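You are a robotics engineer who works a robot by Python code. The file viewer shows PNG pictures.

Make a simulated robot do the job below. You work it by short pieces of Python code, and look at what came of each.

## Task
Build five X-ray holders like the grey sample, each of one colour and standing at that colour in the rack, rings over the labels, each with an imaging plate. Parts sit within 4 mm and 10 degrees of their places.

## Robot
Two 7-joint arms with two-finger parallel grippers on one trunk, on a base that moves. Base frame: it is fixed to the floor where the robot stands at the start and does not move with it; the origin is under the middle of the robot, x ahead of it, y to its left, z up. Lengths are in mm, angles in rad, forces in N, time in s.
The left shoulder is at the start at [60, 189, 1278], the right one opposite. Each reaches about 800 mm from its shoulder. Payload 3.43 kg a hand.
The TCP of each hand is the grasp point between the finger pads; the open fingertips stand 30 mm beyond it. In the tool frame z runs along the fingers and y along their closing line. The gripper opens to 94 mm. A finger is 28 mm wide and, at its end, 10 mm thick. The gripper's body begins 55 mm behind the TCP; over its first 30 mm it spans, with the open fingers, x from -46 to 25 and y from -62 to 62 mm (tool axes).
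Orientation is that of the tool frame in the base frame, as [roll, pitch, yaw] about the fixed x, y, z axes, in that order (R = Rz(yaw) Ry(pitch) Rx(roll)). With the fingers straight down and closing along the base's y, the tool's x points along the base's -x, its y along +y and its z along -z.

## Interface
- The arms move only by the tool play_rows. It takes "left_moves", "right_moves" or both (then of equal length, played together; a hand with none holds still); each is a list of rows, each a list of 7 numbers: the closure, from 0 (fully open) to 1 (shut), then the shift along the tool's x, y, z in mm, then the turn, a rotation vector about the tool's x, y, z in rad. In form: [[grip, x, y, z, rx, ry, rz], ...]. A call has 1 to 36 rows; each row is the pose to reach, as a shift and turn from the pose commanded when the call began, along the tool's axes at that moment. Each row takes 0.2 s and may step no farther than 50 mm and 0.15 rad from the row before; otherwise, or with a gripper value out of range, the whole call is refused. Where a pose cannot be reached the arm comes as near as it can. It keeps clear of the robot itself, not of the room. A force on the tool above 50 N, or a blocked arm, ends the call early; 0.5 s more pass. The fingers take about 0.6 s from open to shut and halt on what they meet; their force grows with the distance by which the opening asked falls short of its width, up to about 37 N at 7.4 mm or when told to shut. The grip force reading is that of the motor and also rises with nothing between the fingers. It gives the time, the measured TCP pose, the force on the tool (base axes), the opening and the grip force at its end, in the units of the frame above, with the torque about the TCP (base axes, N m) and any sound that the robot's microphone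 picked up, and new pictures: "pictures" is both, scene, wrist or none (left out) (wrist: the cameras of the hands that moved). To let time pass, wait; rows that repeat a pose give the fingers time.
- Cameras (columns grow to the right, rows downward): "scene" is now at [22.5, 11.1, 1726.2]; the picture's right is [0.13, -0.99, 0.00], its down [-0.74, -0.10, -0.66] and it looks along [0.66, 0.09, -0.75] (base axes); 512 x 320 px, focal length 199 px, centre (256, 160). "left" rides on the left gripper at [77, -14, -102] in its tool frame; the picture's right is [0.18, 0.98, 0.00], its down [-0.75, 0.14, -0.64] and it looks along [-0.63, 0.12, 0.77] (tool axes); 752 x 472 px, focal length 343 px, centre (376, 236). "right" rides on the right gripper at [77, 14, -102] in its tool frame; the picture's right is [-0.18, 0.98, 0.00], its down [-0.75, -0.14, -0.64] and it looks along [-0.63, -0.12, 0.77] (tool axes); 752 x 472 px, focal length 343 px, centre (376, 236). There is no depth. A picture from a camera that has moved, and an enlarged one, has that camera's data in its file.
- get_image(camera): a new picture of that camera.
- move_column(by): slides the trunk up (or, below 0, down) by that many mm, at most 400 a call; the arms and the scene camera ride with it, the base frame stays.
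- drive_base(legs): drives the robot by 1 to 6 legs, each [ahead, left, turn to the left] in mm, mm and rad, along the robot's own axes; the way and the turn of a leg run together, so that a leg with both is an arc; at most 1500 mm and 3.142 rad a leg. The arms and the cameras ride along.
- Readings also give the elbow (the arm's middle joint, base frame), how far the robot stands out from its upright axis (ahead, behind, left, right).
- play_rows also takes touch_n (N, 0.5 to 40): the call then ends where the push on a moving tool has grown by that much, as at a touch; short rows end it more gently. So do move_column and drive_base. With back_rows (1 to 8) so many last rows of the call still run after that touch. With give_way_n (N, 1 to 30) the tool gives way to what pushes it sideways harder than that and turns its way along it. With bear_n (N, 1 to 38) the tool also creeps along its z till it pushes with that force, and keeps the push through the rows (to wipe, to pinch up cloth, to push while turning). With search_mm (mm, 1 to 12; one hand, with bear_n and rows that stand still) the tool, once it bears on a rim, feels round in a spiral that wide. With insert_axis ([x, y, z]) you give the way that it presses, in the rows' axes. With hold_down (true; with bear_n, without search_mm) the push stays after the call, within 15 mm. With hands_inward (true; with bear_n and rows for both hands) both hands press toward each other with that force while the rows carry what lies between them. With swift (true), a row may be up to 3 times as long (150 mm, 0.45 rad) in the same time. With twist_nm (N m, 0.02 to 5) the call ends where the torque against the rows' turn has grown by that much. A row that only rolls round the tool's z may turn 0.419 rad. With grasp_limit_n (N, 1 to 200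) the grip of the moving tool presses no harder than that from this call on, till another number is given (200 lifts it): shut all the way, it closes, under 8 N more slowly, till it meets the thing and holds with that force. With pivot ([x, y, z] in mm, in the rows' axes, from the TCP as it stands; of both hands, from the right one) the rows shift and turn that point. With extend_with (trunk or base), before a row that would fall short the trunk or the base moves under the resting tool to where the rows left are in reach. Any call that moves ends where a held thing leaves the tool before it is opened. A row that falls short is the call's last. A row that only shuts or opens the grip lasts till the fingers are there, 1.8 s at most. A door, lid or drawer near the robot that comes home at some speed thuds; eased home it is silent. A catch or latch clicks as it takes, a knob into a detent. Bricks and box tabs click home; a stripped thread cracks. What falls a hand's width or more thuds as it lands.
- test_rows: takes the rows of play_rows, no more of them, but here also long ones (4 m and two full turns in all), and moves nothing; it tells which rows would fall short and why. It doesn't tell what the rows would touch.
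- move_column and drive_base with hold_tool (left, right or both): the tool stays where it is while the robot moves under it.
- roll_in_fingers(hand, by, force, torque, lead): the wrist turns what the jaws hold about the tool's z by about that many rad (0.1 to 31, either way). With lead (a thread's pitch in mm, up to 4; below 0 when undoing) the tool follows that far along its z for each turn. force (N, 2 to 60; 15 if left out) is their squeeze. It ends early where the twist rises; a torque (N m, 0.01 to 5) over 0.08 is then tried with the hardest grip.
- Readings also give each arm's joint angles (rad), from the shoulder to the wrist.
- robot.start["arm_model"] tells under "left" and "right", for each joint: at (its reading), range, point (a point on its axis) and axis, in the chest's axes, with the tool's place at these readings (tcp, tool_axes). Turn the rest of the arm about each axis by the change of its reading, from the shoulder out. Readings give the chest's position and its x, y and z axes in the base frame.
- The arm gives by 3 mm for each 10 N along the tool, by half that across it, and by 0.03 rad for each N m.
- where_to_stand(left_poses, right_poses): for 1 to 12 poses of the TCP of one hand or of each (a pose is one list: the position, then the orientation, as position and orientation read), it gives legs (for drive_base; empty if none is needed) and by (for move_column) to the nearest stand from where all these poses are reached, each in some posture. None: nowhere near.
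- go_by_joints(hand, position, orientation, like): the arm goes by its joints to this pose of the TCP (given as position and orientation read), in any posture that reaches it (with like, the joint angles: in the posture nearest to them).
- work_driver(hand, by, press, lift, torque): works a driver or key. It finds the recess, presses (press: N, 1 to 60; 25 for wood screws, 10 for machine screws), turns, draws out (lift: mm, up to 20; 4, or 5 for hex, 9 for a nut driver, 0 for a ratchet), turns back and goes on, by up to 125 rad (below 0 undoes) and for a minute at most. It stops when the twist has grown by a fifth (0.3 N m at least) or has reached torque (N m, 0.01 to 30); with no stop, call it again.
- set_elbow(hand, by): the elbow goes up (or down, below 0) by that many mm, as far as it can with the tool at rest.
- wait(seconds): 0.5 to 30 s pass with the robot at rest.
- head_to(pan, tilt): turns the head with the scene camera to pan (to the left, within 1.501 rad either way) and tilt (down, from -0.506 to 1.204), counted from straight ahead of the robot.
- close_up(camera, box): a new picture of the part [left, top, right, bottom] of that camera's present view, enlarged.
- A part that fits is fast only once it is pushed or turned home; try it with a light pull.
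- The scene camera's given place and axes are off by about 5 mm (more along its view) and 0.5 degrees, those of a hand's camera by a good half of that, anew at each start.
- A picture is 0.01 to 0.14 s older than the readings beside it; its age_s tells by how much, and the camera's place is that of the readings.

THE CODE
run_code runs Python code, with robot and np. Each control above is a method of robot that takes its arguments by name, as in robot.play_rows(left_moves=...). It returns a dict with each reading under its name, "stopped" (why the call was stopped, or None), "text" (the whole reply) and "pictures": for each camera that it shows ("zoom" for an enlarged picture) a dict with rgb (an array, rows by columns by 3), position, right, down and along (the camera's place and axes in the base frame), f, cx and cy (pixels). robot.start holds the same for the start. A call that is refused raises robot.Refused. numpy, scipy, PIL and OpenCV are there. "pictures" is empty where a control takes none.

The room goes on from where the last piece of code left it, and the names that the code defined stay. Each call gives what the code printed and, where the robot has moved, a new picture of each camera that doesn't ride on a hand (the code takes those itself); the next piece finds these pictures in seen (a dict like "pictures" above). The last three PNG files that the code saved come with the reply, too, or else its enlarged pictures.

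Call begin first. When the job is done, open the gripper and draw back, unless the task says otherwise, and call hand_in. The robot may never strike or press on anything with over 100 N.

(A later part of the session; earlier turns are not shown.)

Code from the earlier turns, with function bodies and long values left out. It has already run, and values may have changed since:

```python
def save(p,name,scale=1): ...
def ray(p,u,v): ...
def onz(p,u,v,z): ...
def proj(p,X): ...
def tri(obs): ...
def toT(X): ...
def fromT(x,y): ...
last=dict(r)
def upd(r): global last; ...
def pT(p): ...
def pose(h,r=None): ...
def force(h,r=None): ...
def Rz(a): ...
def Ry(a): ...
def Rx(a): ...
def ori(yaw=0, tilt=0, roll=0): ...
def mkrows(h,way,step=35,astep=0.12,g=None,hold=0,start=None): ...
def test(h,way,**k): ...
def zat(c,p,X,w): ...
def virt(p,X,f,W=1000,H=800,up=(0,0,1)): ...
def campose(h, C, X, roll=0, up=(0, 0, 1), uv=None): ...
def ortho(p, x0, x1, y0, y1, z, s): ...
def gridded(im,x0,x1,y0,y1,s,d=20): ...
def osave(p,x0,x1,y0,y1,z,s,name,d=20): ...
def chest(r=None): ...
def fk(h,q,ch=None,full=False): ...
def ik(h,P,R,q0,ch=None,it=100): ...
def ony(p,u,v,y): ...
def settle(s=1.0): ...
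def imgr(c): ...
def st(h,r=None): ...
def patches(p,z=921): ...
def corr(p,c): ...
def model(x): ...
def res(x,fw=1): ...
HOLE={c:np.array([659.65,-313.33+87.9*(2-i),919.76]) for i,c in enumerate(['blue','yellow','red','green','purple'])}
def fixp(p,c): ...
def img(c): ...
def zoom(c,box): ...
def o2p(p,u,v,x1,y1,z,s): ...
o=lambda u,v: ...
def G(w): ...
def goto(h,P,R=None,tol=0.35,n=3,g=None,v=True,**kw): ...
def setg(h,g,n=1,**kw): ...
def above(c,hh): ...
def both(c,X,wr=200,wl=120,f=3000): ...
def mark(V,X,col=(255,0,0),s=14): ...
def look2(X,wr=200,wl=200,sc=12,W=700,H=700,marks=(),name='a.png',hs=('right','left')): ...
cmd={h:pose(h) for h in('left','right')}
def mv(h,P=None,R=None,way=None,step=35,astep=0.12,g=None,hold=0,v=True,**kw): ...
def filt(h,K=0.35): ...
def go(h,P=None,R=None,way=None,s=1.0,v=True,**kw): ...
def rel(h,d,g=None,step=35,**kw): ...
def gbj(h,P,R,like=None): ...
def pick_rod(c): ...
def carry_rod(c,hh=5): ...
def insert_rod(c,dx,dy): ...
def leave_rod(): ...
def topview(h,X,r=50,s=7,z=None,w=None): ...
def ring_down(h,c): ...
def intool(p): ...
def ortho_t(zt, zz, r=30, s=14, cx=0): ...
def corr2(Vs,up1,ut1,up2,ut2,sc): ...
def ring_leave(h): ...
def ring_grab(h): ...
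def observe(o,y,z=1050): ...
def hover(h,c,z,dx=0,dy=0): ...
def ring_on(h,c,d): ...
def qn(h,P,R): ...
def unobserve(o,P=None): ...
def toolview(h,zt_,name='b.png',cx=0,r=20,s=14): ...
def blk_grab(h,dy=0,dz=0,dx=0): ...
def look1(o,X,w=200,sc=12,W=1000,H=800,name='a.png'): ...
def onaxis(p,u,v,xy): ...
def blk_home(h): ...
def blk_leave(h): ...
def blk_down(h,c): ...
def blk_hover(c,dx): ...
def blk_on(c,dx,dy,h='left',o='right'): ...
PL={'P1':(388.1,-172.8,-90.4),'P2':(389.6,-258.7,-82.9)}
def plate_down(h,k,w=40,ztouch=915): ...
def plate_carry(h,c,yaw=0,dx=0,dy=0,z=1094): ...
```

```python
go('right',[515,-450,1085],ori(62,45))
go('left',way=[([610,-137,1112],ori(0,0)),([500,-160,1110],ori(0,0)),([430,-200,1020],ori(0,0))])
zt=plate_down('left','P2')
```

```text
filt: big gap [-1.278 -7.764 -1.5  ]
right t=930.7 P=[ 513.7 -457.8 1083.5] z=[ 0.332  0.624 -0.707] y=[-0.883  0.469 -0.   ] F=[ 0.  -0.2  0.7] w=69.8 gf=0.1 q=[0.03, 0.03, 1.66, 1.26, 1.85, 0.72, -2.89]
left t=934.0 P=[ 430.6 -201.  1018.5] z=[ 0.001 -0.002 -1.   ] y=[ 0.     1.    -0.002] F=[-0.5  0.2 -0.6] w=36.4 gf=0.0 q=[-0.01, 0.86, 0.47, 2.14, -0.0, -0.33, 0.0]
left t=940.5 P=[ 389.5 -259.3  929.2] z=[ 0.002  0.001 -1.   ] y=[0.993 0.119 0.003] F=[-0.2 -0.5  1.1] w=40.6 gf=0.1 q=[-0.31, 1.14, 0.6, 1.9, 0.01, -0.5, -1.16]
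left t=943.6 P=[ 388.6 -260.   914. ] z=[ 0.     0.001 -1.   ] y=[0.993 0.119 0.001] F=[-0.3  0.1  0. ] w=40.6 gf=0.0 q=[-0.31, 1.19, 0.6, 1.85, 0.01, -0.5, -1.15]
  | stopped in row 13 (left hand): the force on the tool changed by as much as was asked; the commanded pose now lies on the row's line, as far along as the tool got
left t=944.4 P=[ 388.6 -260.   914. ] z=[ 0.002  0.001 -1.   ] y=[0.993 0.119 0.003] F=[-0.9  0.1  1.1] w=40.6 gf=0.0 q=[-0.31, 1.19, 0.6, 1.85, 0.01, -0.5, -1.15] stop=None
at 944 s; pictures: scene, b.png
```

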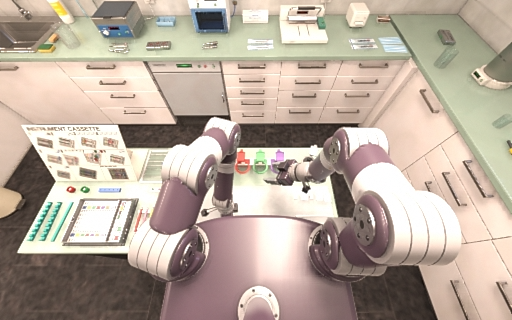

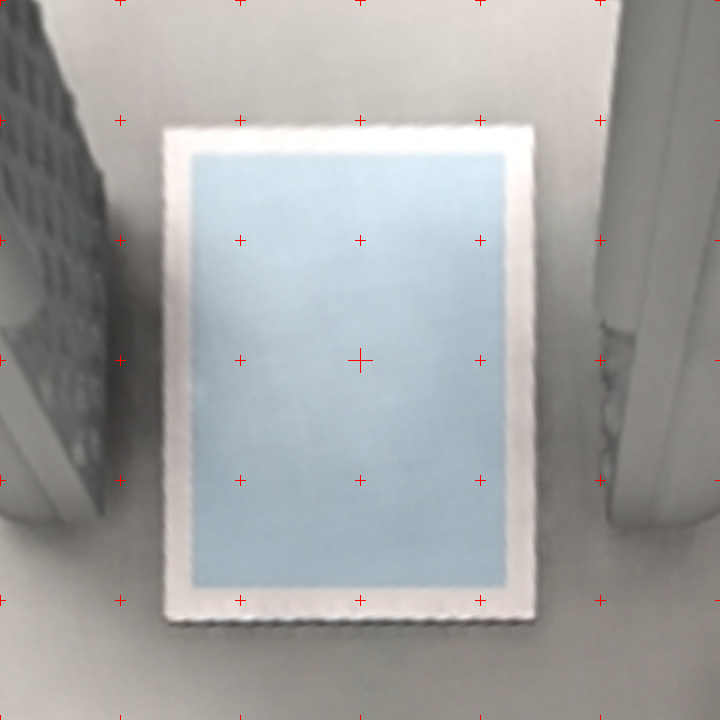

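```python
def plate_grab(h,press=0.5,w=(29,32)):
    if press: rel(h,[0,0,-press],hold=2,v=False)
    setg(h,1.0,n=6,grasp_limit_n=10)
    rel(h,[0,0,20],step=2,hold=2)
    zt=toolview(h,29.3,r=30,s=10,name='c.png')
    if not w[0]<last[h+'_gripper_width']<w[1]: raise Exception('no plate')
plate_grab('left')
plate_carry('left','yellow',dx=1.2,z=1089)
go('right',[520,HOLE['yellow'][1]-143,1085],ori(62,45))
def plook(h,c,o,zt_=30):
    V=look1(o,np.array([610,HOLE[c][1],1055]),w=150,sc=16,W=1200,H=600); toolview(h,zt_,r=35,s=12); return V
r=rel('left',[0,0,-10],step=0.8,touch_n=1.8); settle(0.8)
V=plook('left','yellow','right')
```

```text
left t=947.2 P=[ 388.  -259.8  913.6] z=[-0.001  0.003 -1.   ] y=[ 0.992  0.125 -0.001] F=[ 0.2 -0.9  1.6] w=30.4 gf=7.9 q=[-0.31, 1.19, 0.6, 1.85, 0.0, -0.5, -1.15] stop=None
left t=949.7 P=[ 388.9 -258.1  934.5] z=[-0.002  0.005 -1.   ] y=[ 0.992  0.125 -0.002] F=[ 0.5 -0.2  0.1] w=30.4 gf=7.5 q=[-0.3, 1.12, 0.6, 1.91, 0.0, -0.5, -1.15]
left t=961.2 P=[ 612.3 -225.8 1089.1] z=[ 0.003 -0.001 -1.   ] y=[-0.002  1.    -0.001] F=[-0.9 -0.5 -0.8] w=30.4 gf=7.1 q=[-0.07, 0.83, 0.24, 1.68, 0.0, 0.39, 0.06]
right t=963.2 P=[ 518.6 -366.3 1087.7] z=[ 0.334  0.624 -0.707] y=[-0.882  0.472 -0.001] F=[-0.3  0.2 -0.2] w=69.8 gf=0.1 q=[-0.32, 0.0, 1.68, 1.18, 2.14, 0.61, -2.82]
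left t=965.7 P=[ 612.3 -226.5 1082.3] z=[ 0.001 -0.001 -1.   ] y=[-0.002  1.    -0.001] F=[-0.3 -0.3 -0.3] w=30.4 gf=7.2 q=[-0.07, 0.85, 0.24, 1.66, 0.0, 0.38, 0.06]
  | stopped in row 10 (left hand): the force on the tool changed by as much as was asked; the commanded pose now lies on the row's line, as far along as the tool got
at 967 s; pictures: scene, c.png, a.png, b.png
```

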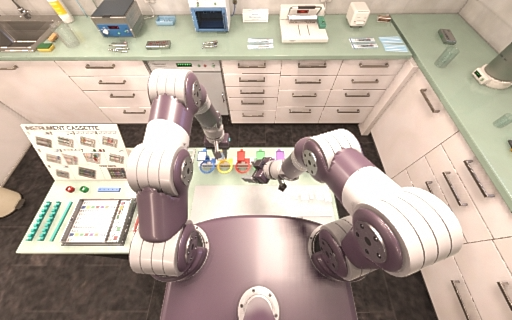

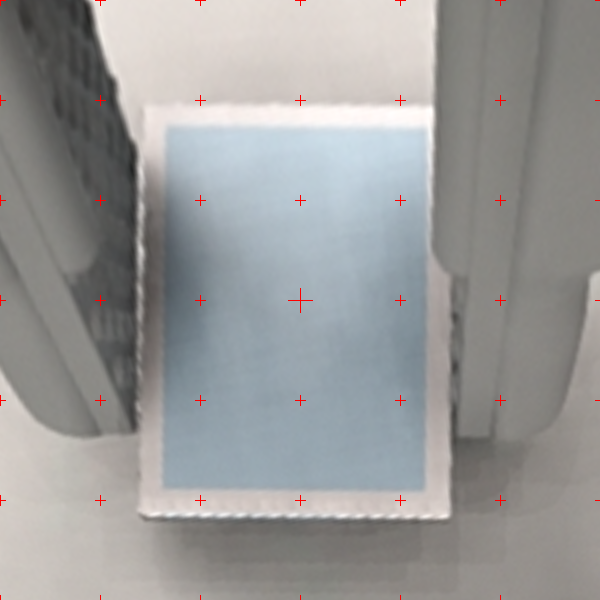

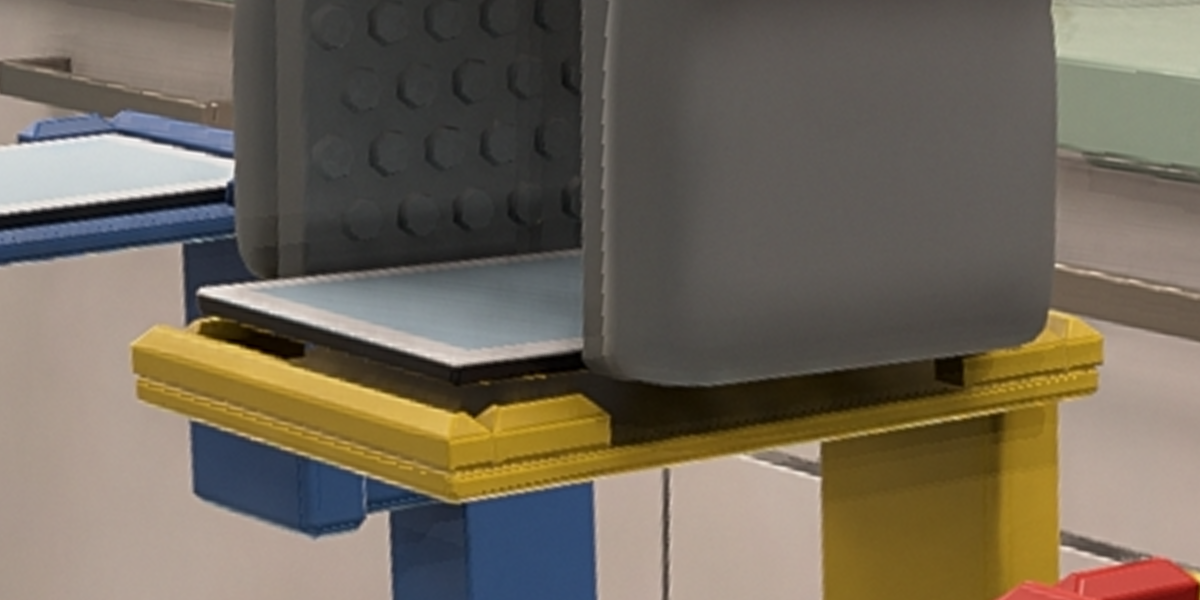

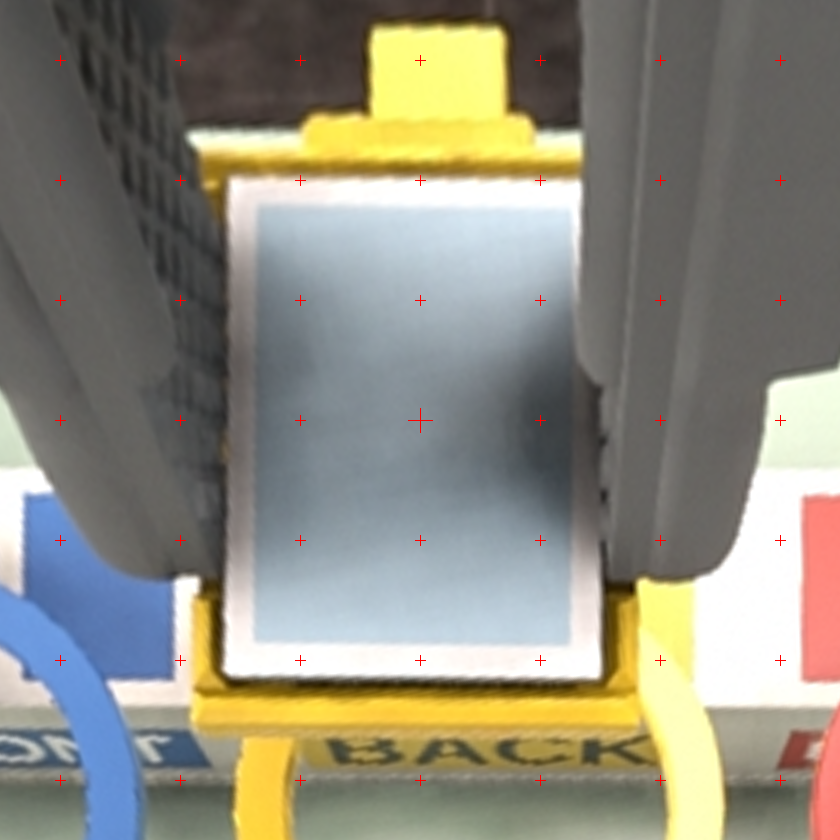

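```python
def plate_release(h,c,o,w=36):
    setg(h,G(w),n=3); settle(0.5)
    rel(h,[0,0,12],step=2,v=False); settle(0.6)
    return plook(h,c,o,43)
V=plate_release('left','yellow','right')
```

```text
left t=967.5 P=[ 612.3 -226.2 1082.4] z=[ 0.001 -0.001 -1.   ] y=[-0.002  1.    -0.001] F=[ 0.2 -0.4 -0.5] w=36.3 gf=0.2 q=[-0.07, 0.85, 0.24, 1.66, 0.0, 0.39, 0.06] stop=None
at 970 s; pictures: scene, a.png, b.png
```

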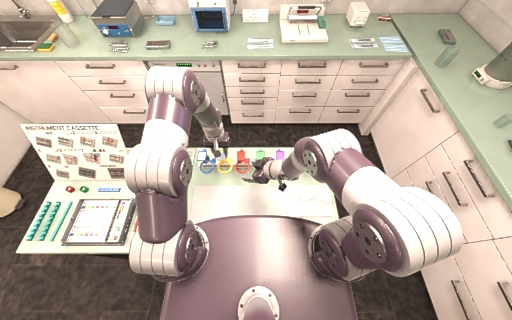

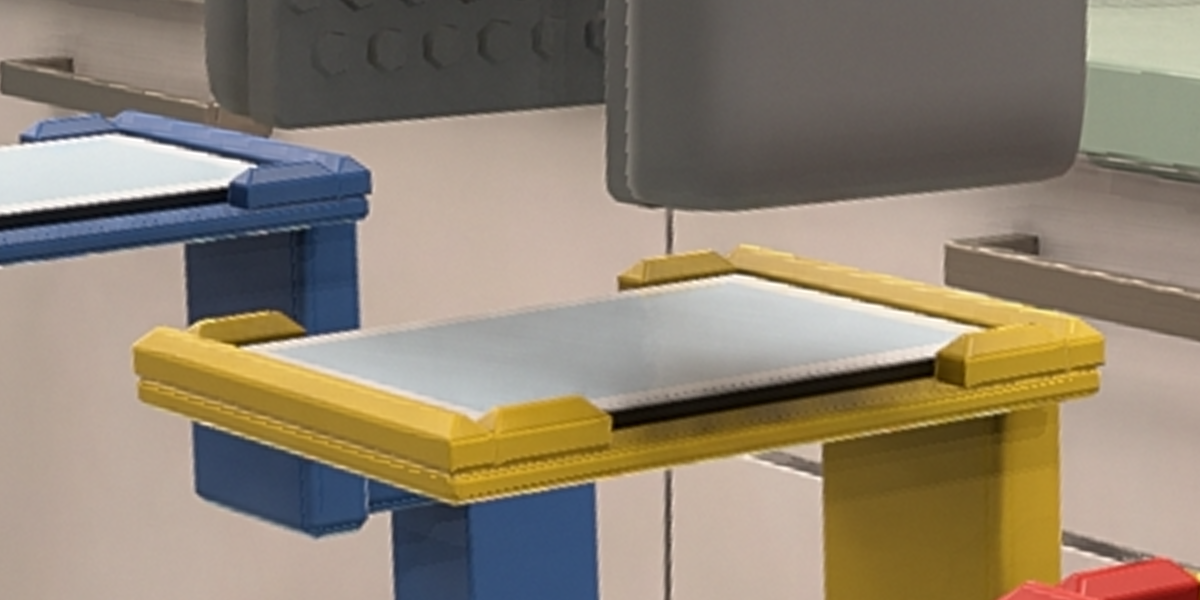

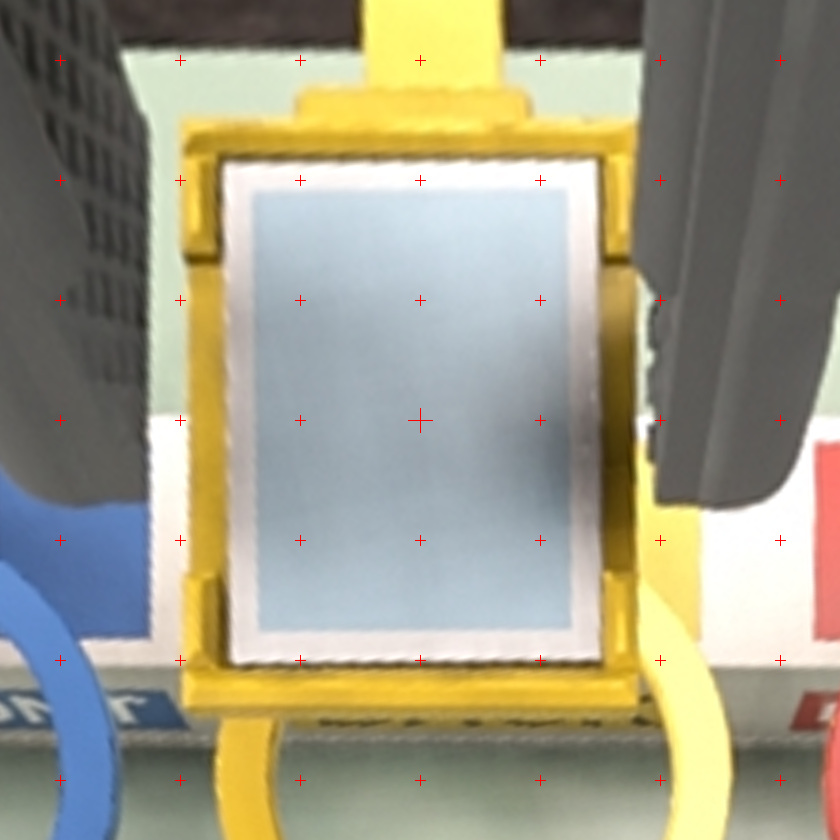

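```python
go('left',way=[([611,-225,1112],ori(0,0)),([510,-150,1115],ori(0,0))])
mv('right',[490,-520,1100],ori(40,15),v=False)
P=np.array([500,-600,1110.]); gbj('right',P,ori(0,0),qn('right',P,ori(0,0))); settle(); filt('right')
PL.update(A=(481,-616.3,-3.5),B=(481,-687.2,0),C=(475,-725.8,-1.8))
zt=plate_down('right','A',w=46,ztouch=921)
```

```text
left t=973.2 P=[ 511.9 -151.3 1115.5] z=[ 0.001 -0.002 -1.   ] y=[-0.002  1.    -0.002] F=[-0.3  0.1  0.6] w=36.3 gf=0.0 q=[0.15, 0.55, 0.37, 2.04, 0.0, 0.18, -0.16]
right t=978.0 P=[ 500.  -600.6 1110.1] z=[-0.004  0.003 -1.   ] y=[-0.005  1.     0.003] F=[-0.6 -0.3  1. ] w=69.8 gf=0.0 q=[0.08, 0.7, 0.11, 2.25, 0.03, 0.08, -0.11] stop=None [0.08, 0.705, 0.11, 2.251, 0.03, 0.077, -0.106]
right t=983.2 P=[ 482.2 -614.9  937.2] z=[ 0.002  0.001 -1.   ] y=[0.063 0.998 0.002] F=[-0.1  0.   0.6] w=46.2 gf=0.1 q=[0.14, 1.21, 0.28, 1.89, -0.01, -0.24, -0.06]
right t=986.2 P=[ 480.2 -615.3  923.1] z=[ 0.002  0.001 -1.   ] y=[0.063 0.998 0.002] F=[-0.3 -0.4 -0.7] w=46.2 gf=0.2 q=[0.14, 1.25, 0.29, 1.85, -0.01, -0.25, -0.06]
  | stopped in row 12 (right hand): the force on the tool changed by as much as was asked; the commanded pose now lies on the row's line, as far along as the tool got
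right t=987.0 P=[ 480.1 -615.3  923.2] z=[ 0.002  0.001 -1.   ] y=[0.063 0.998 0.002] F=[-0.  -0.6  0.2] w=46.2 gf=0.0 q=[0.14, 1.25, 0.29, 1.85, -0.01, -0.25, -0.06] stop=None
at 987 s; pictures: scene, b.png
```

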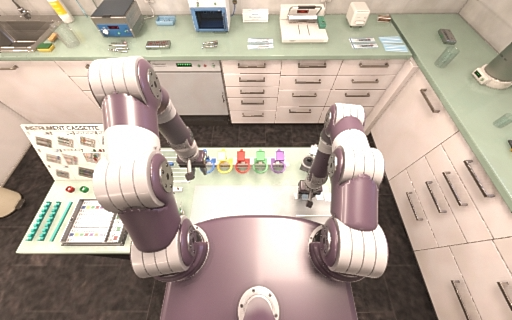

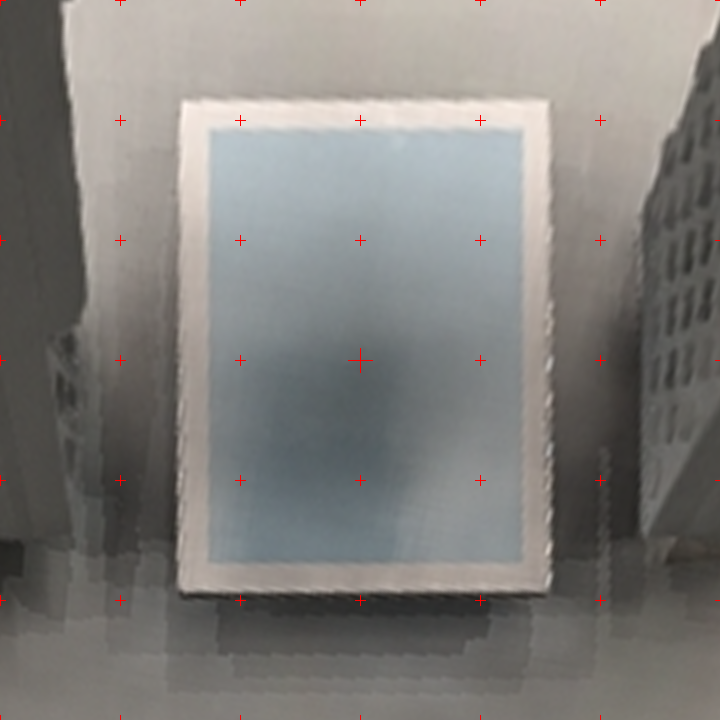

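```python
plate_grab('right',press=0.8)
plate_carry('right','red',dx=-0.8,dy=0.3,z=1090)
def observe_tray(o,c):
    s=1 if o=='left' else -1; y=HOLE[c][1]
    way=[([505,y+s*170,1112],ori(-s*50,20)),([520,y+s*143,1087],ori(-s*62,45))]
    t=test(o,way)
    if 'every' not in t: raise Exception(t)
    go(o,way=way,g=G(70))
observe_tray('left','red')
r=rel('right',[0,0,-11],step=0.8,touch_n=1.8); settle(0.8)
V=plook('right','red','left')
```

```text
right t=990.2 P=[ 480.  -615.5  921.4] z=[-0.002 -0.    -1.   ] y=[ 0.059  0.998 -0.001] F=[0.2 0.2 2.5] w=30.5 gf=7.0 q=[0.14, 1.25, 0.29, 1.85, 0.0, -0.24, -0.07] stop=None
right t=992.7 P=[ 480.1 -614.7  940.5] z=[-0.002 -0.    -1.   ] y=[ 0.059  0.998 -0.001] F=[ 0.5 -0.1  0.1] w=30.5 gf=6.2 q=[0.14, 1.18, 0.29, 1.9, 0.0, -0.24, -0.07]
right t=1003.3 P=[ 610.4 -312.3 1088. ] z=[ 0.002 -0.002 -1.   ] y=[-0.002  1.    -0.002] F=[ 0.2  0.3 -0.4] w=30.5 gf=6.3 q=[-0.57, 1.1, -0.02, 1.44, -0.0, 0.62, 0.58]
left t=1008.1 P=[ 522.5 -171.5 1088.1] z=[ 0.334 -0.626 -0.705] y=[0.883 0.469 0.003] F=[ 0.1 -1.1 -0.6] w=70.6 gf=0.0 q=[0.55, 0.2, 1.49, 1.16, 1.24, 0.85, -2.75]
right t=1011.2 P=[ 609.7 -313.9 1081.3] z=[ 0.002 -0.002 -1.   ] y=[-0.002  1.    -0.002] F=[ 0.6 -0.6 -0.2] w=30.5 gf=6.4 q=[-0.57, 1.11, -0.01, 1.43, -0.0, 0.61, 0.58]
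  | stopped in row 13 (right hand): the force on the tool changed by as much as was asked; the commanded pose now lies on the row's line, as far along as the tool got
at 1012 s; pictures: scene, c.png, a.png, b.png
```

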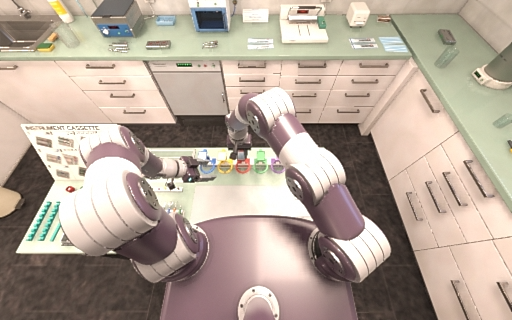

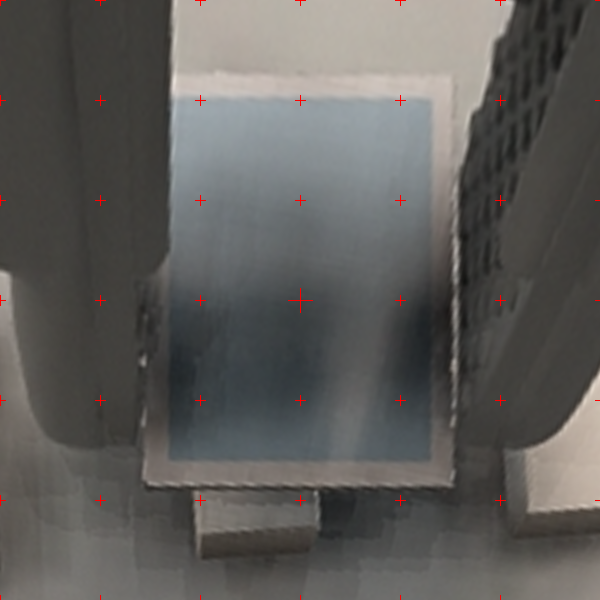

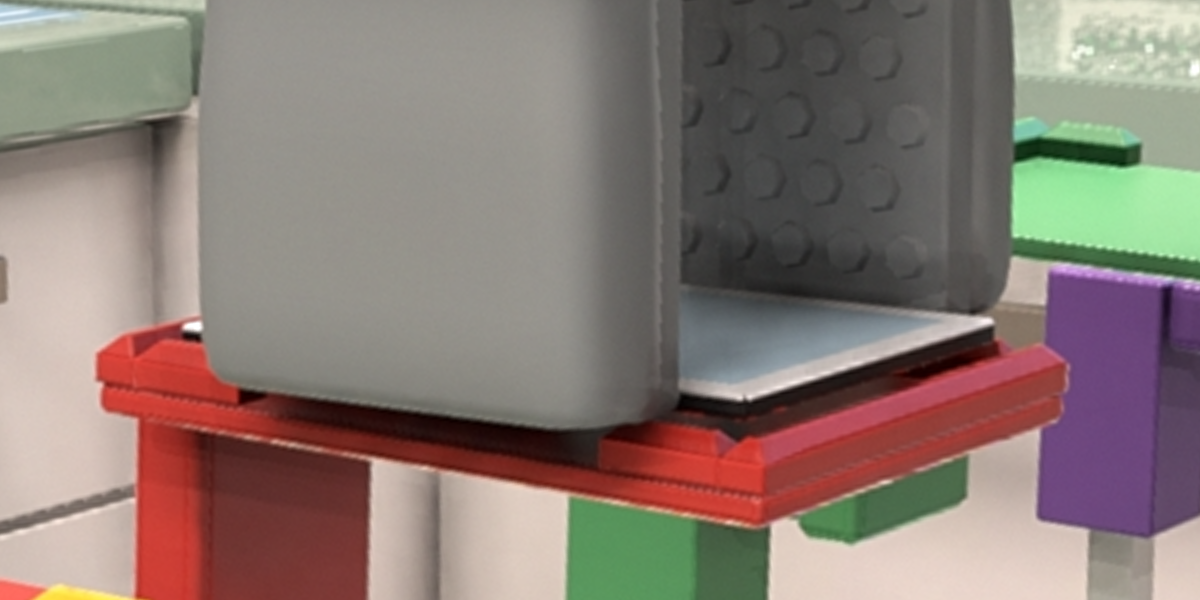

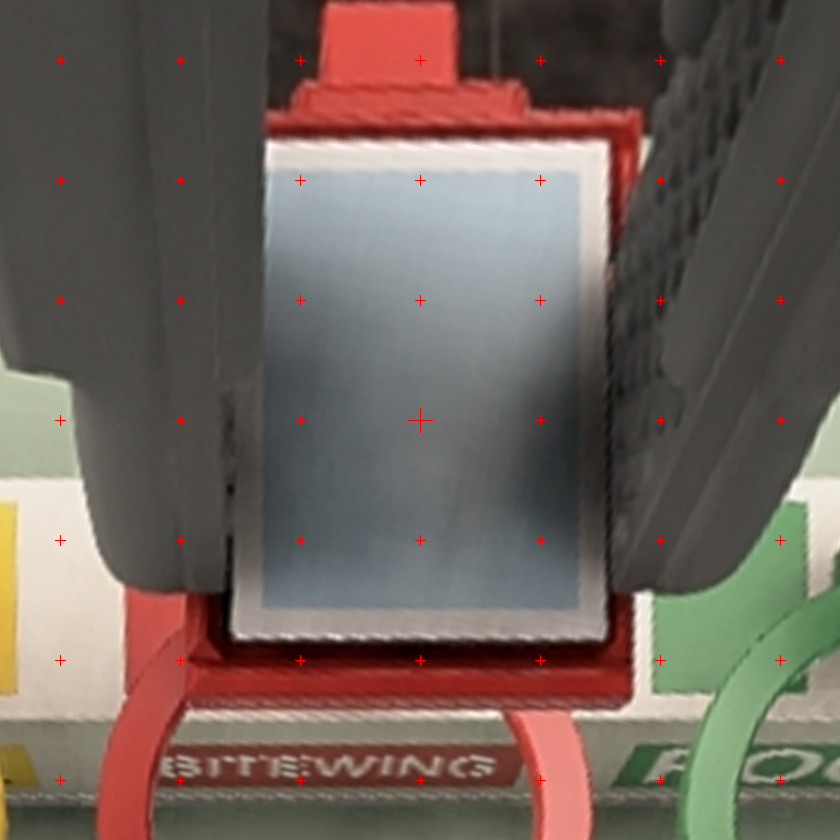

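```python
rel('right',[0,0.5,0],v=False)
V=plate_release('right','red','left')
```

```text
right t=1013.4 P=[ 608.2 -313.5 1082.3] z=[ 0.    -0.002 -1.   ] y=[-0.002  1.    -0.002] F=[-0.5  1.   2.3] w=36.7 gf=0.6 q=[-0.57, 1.12, -0.01, 1.43, -0.0, 0.61, 0.58] stop=None
at 1016 s; pictures: scene, a.png, b.png
```

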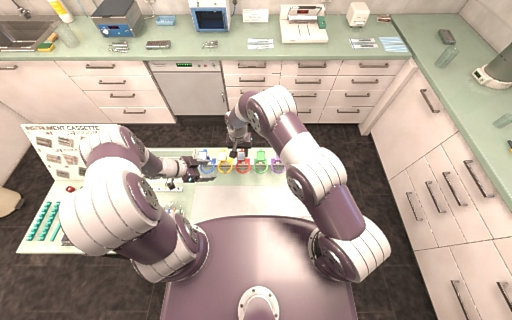

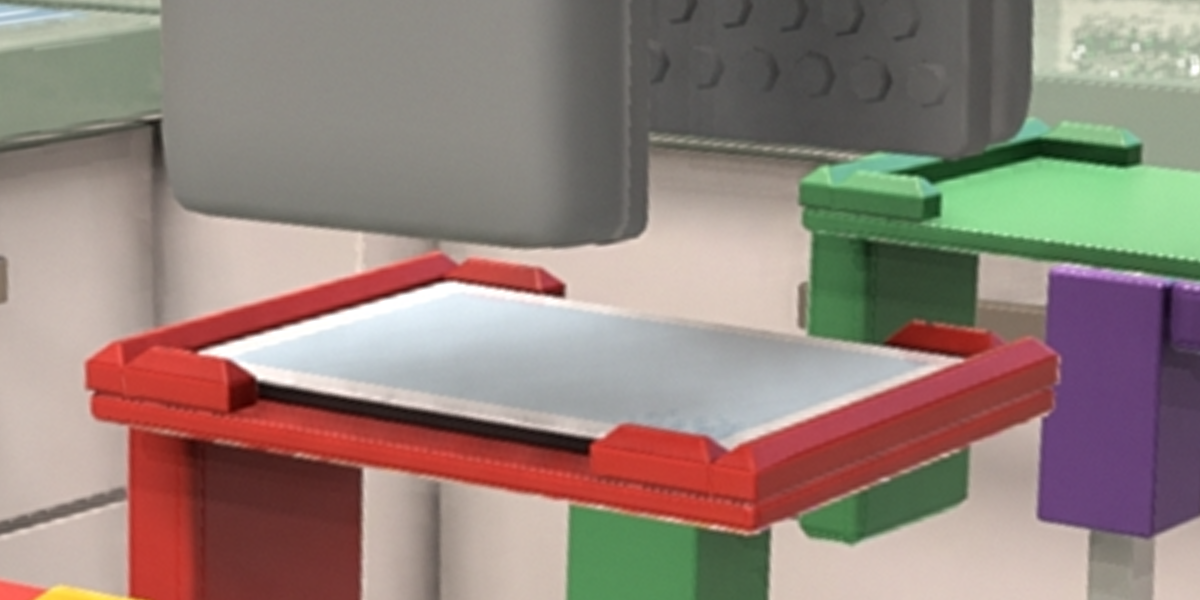

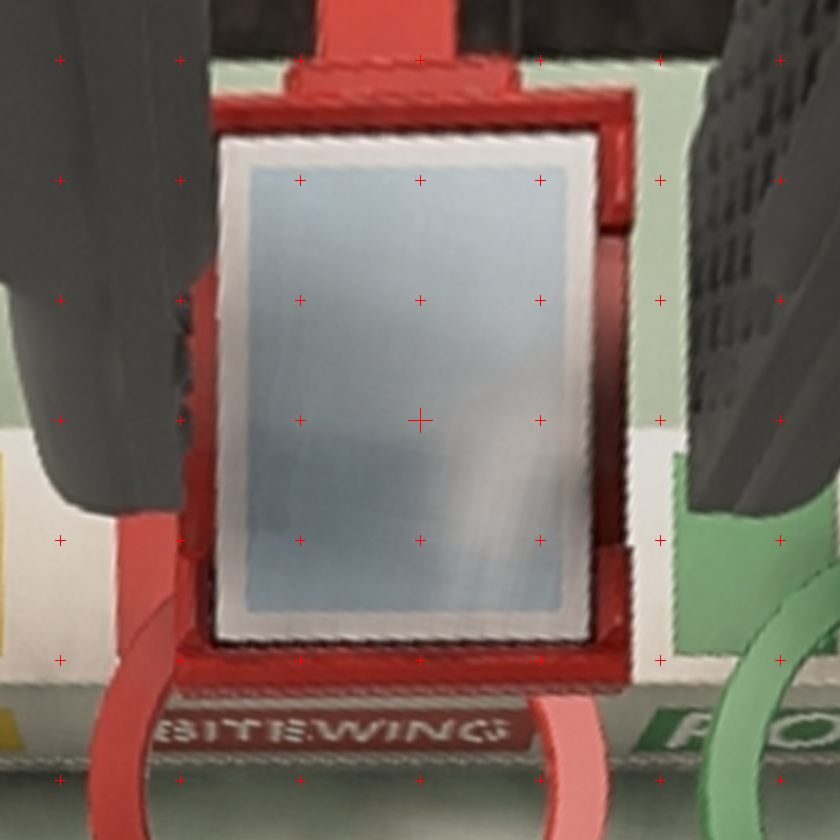

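```python
go('right',way=[([610,-314,1112],ori(0,0)),([520,-420,1112],ori(0,0)),([490,-620,1050],ori(0,0))])
x,y,a=PL['B']; R=ori(90,0)
print(test('right',[([x,y,1000],R),([x,y,921],R)]))
go('right',[x,y,990],R,g=G(52))
go('right',[x,y,935],R,step=15)
zt=toolview('right',pose('right')[0][2]-894,r=35,s=10)
```

```text
right t=1020.7 P=[ 490.8 -623.2 1049.3] z=[ 0.002 -0.001 -1.   ] y=[-0.002  1.    -0.001] F=[ 0.2 -0.2  0.1] w=36.4 gf=0.0 q=[0.16, 0.63, 0.59, 1.92, -0.04, 0.0, -0.12]
every row is in reach
right t=1025.6 P=[ 478.5 -686.7  988.4] z=[-0.005 -0.    -1.   ] y=[-1.    -0.001  0.005] F=[ 0.3  0.3 -0.6] w=52.5 gf=0.1 q=[0.38, 0.7, 0.83, 1.61, -0.92, 0.0, -1.02]
right t=1027.8 P=[ 480.3 -688.   932.7] z=[-0.004 -0.    -1.   ] y=[-1.    -0.001  0.004] F=[-0.3 -0.9  0.3] w=52.5 gf=0.0 q=[0.38, 0.83, 0.96, 1.35, -0.92, 0.0, -1.02]
at 1028 s; pictures: scene, b.png
```

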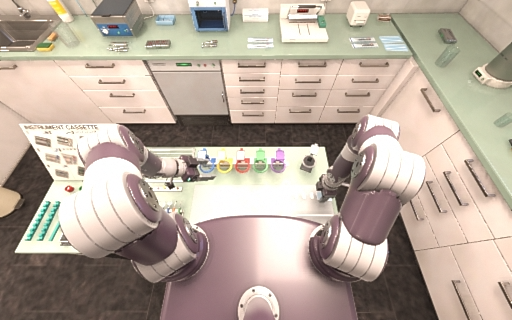

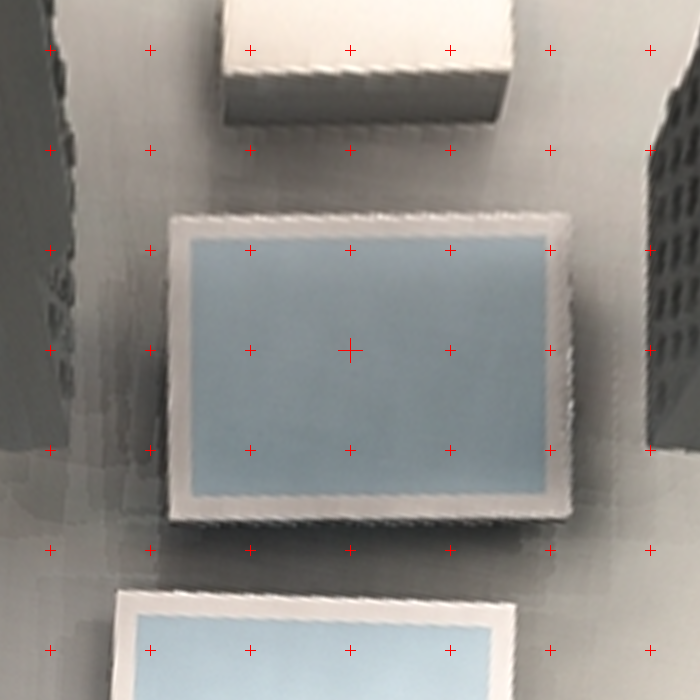

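```python
print(cmd['right'][0])
r=rel('right',[1.8,0,-12.5],step=1.5,touch_n=2.5); settle(0.8); print(st('right'))
zt=toolview('right',28.3,r=35,s=10)
```

```text
[ 480.753 -687.492  934.195]
right t=1030.0 P=[ 481.6 -685.2  922.8] z=[-0.007 -0.001 -1.   ] y=[-1.     0.     0.007] F=[0.2 0.7 0.5] w=52.5 gf=0.1 q=[0.37, 0.87, 0.98, 1.3, -0.92, 0.0, -1.02]
right t=1030.8 P=[ 481.6 -685.3  922.9] z=[-0.005  0.001 -1.   ] y=[-1.     0.002  0.005] F=[ 0.2 -0.6  0.1] w=52.5 gf=0.0 q=[0.37, 0.87, 0.98, 1.3, -0.92, 0.0, -1.02] stop=None
at 1031 s; pictures: scene, b.png
```

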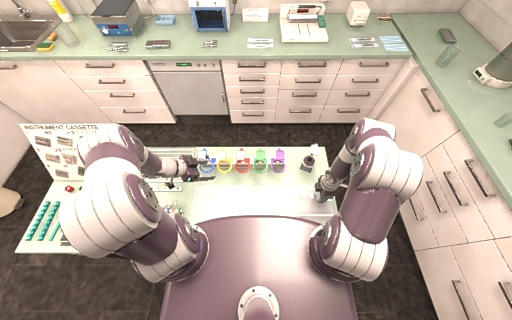

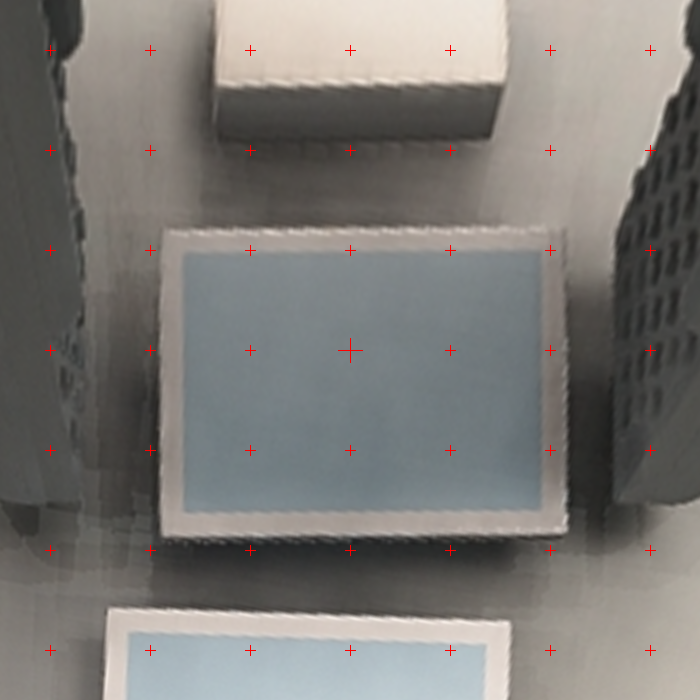

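```python
r=rel('right',[1.0,-1.5,-2.0],step=1.5,touch_n=2.5); settle(0.6)
plate_grab('right',press=0,w=(39,42))
R=ori(90,0)
go('right',way=[([481,-687,965],R),([450,-500,965],R)],step=20)
go('right',[450,-500,930],R,step=10)
r=mv('right',[450,-500,908],R,step=1.2,touch_n=2.5); settle(0.6)
zt=toolview('right',28,r=35,s=10)
```

```text
right t=1031.5 P=[ 483.1 -688.1  921.1] z=[-0.007  0.    -1.   ] y=[-1.     0.001  0.007] F=[ 0.9 -0.6  0.5] w=52.5 gf=0.0 q=[0.38, 0.89, 0.95, 1.31, -0.92, 0.0, -1.02]
right t=1034.3 P=[ 483.2 -688.8  922.1] z=[-0.004  0.002 -1.   ] y=[-1.     0.     0.004] F=[-0.1  0.2  0.9] w=40.5 gf=9.5 q=[0.38, 0.88, 0.96, 1.3, -0.92, 0.0, -1.02] stop=None
right t=1036.8 P=[ 483.7 -688.6  940.8] z=[-0.004  0.002 -1.   ] y=[-1.     0.     0.004] F=[-0.2  0.1  0.1] w=40.5 gf=9.3 q=[0.38, 0.83, 0.92, 1.39, -0.92, 0.0, -1.02]
right t=1041.2 P=[ 448.4 -501.1  965.5] z=[-0.004  0.001 -1.   ] y=[-1.     0.     0.004] F=[-0.5  0.2 -0.4] w=40.5 gf=9.4 q=[-0.3, 0.51, 1.29, 1.34, -0.59, -0.0, -0.68]
right t=1043.5 P=[ 450.3 -501.1  931.6] z=[ 0.003  0.    -1.   ] y=[-1.    -0.002 -0.003] F=[-0.1 -0.6 -0.7] w=40.5 gf=9.1 q=[-0.3, 0.61, 1.38, 1.15, -0.59, 0.0, -0.68]
right t=1047.5 P=[ 451.4 -499.4  915.5] z=[ 0.003  0.    -1.   ] y=[-1.    -0.002 -0.003] F=[-0.3 -0.6 -0.3] w=40.5 gf=8.5 q=[-0.3, 0.68, 1.39, 1.07, -0.58, 0.0, -0.67]
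  | stopped in row 18 (right hand): the force on the tool changed by as much as was asked; the commanded pose now lies on the row's line, as far along as the tool got
at 1048 s; pictures: scene, c.png, b.png
```

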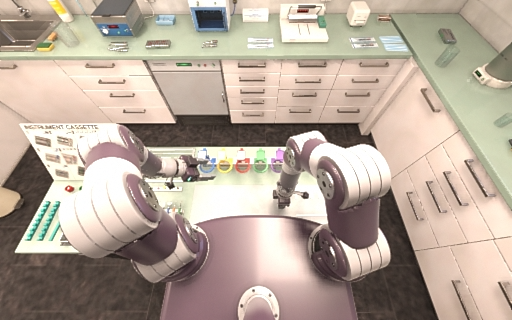

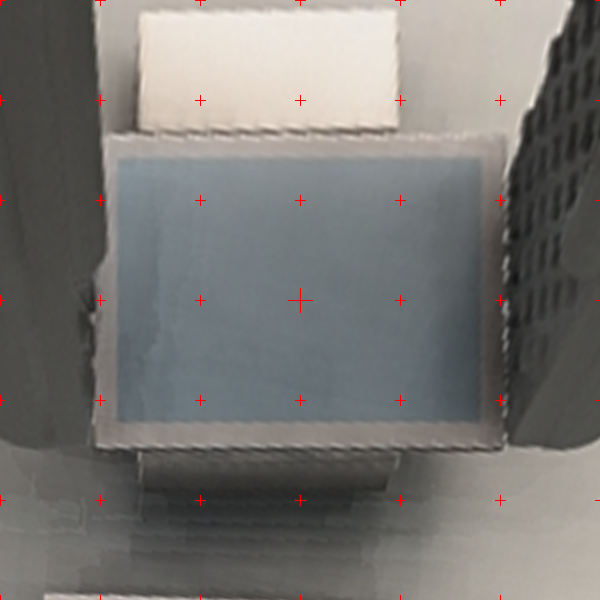

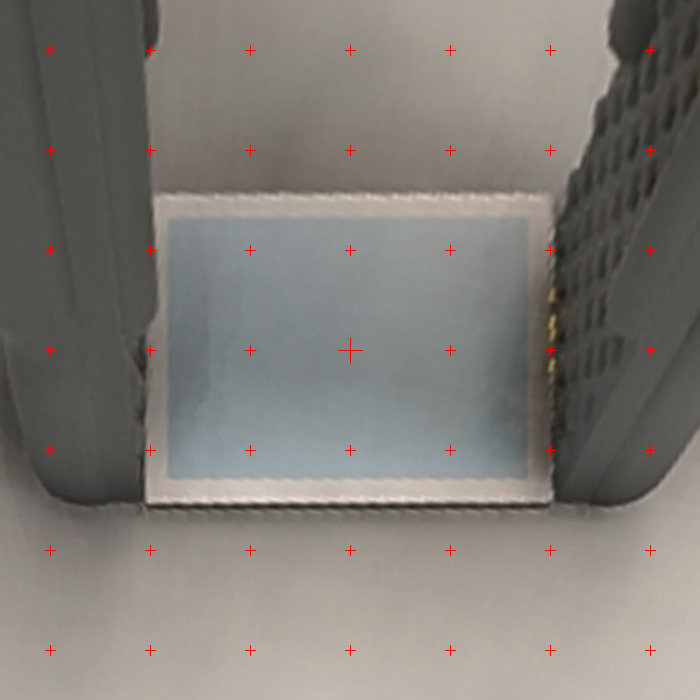

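```python
setg('right',G(48),n=3); settle(0.5)
rel('right',[0,0,15],step=3,v=False)
go('right',[450,-500,985],ori(90,0))
go('right',[450,-500,985],ori(0,0))
PL['B2']=(450.8,-499.8,0)
zt=plate_down('right','B2',w=42)
```

```text
right t=1048.8 P=[ 451.7 -499.3  915.1] z=[ 0.001  0.    -1.   ] y=[-1.    -0.002 -0.001] F=[ 0.2 -0.6  0.9] w=48.6 gf=0.0 q=[-0.3, 0.69, 1.38, 1.08, -0.58, 0.0, -0.68] stop=None
right t=1052.5 P=[ 451.  -497.4  985.6] z=[ 0.001 -0.002 -1.   ] y=[-1.    -0.002 -0.001] F=[-0.8  0.2  0.5] w=48.6 gf=0.1 q=[-0.31, 0.47, 1.23, 1.44, -0.58, 0.0, -0.67]
right t=1056.6 P=[ 449.5 -499.8  982. ] z=[-0.004 -0.003 -1.   ] y=[ 0.005  1.    -0.003] F=[ 0.7 -0.1  0.3] w=48.6 gf=0.0 q=[-0.3, 0.48, 1.22, 1.46, 0.2, -0.0, 0.1]
right t=1060.5 P=[ 451.1 -500.1  928.3] z=[ 0.     0.005 -1.   ] y=[0.005 1.    0.005] F=[-0.3  0.9 -0.4] w=42.4 gf=0.1 q=[-0.3, 0.59, 1.42, 1.11, 0.19, 0.02, 0.12]
right t=1063.5 P=[ 451.5 -499.2  914.3] z=[-0.002  0.005 -1.   ] y=[-0.003  1.     0.005] F=[ 0.5  0.3 -0.7] w=42.4 gf=0.0 q=[-0.3, 0.66, 1.41, 1.05, 0.19, 0.02, 0.11]
  | stopped in row 13 (right hand): the force on the tool changed by as much as was asked; the commanded pose now lies on the row's line, as far along as the tool got
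right t=1064.3 P=[ 451.6 -499.2  914.4] z=[-0.002  0.005 -1.   ] y=[-0.003  1.     0.005] F=[ 0.1 -0.6 -0.8] w=42.4 gf=0.1 q=[-0.3, 0.66, 1.41, 1.05, 0.19, 0.02, 0.11] stop=None
at 1064 s; pictures: scene, b.png
```

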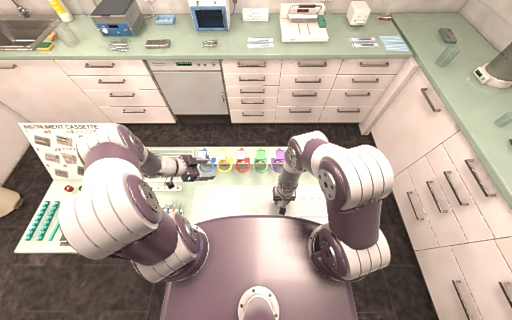

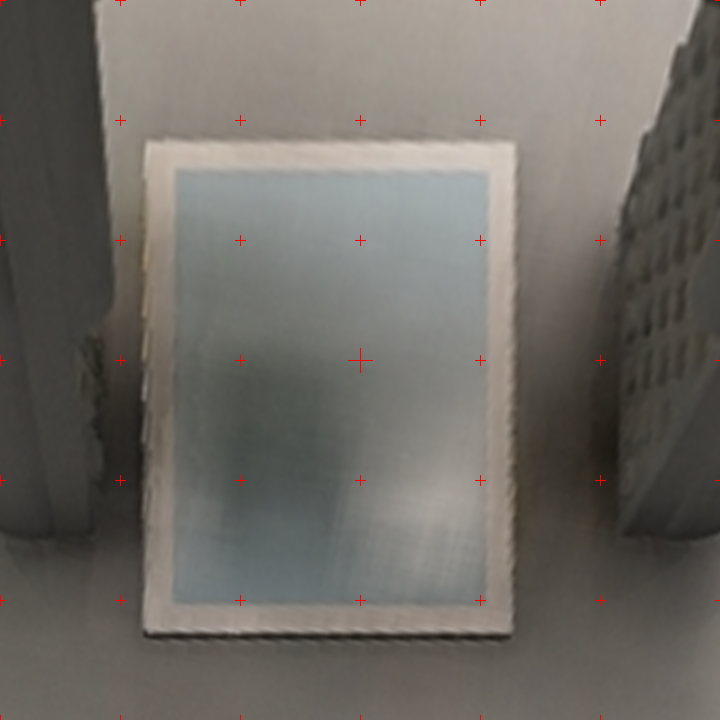

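```python
rel('right',[-1.8,2.0,2.5],v=False); settle(0.5)
r=rel('right',[0,0,-6],step=1,touch_n=3); settle(0.6)
plate_grab('right',press=0.8)
plate_carry('right','green',dx=0.3,dy=0.3,z=1090)
go('left',[520,HOLE['green'][1]+143,1087],ori(-62,45))
r=rel('right',[0,0,-11],step=0.8,touch_n=1.8); settle(0.8)
V=plook('right','green','left')
```

```text
right t=1066.8 P=[ 448.5 -498.   914.7] z=[-0.002  0.005 -1.   ] y=[-0.003  1.     0.005] F=[ 0.3 -1.1  0.1] w=42.4 gf=0.2 q=[-0.3, 0.65, 1.42, 1.05, 0.19, 0.02, 0.11]
  | stopped in row 5 (right hand): the force on the tool changed by as much as was asked; the commanded pose now lies on the row's line, as far along as the tool got
right t=1070.2 P=[ 449.5 -498.   914.1] z=[-0.002 -0.001 -1.   ] y=[-0.003  1.    -0.001] F=[-0.9  0.9  2.6] w=30.4 gf=9.3 q=[-0.31, 0.68, 1.38, 1.08, 0.19, 0.0, 0.12] stop=None
right t=1072.7 P=[ 448.2 -497.9  932.7] z=[-0.001 -0.003 -1.   ] y=[-0.004  1.    -0.003] F=[-0.4  0.8  0.8] w=30.4 gf=9.5 q=[-0.31, 0.61, 1.35, 1.18, 0.19, 0.0, 0.12]
right t=1081.3 P=[ 609.7 -400.9 1089.8] z=[-0.001 -0.003 -1.   ] y=[-0.004  1.    -0.003] F=[-0.2  1.  -0.5] w=30.4 gf=9.3 q=[-0.4, 0.76, 0.53, 1.3, 0.0, 0.55, 0.41]
filt: big gap [ 4.608 -2.071 -3.2  ]
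left t=1083.4 P=[ 524.6 -260.3 1083.8] z=[ 0.333 -0.627 -0.705] y=[0.884 0.467 0.003] F=[-0.4 -0.1  0.9] w=70.6 gf=0.2 q=[0.26, 0.05, 1.68, 1.15, 1.54, 0.76, -2.78]
right t=1086.3 P=[ 609.8 -400.4 1081.7] z=[-0.002 -0.003 -1.   ] y=[-0.004  1.    -0.003] F=[-0.4  1.2  0.3] w=30.4 gf=9.9 q=[-0.4, 0.79, 0.53, 1.28, 0.0, 0.54, 0.41]
  | stopped in row 12 (right hand): the force on the tool changed by as much as was asked; the commanded pose now lies on the row's line, as far along as the tool got
at 1087 s; pictures: scene, c.png, a.png, b.png
```

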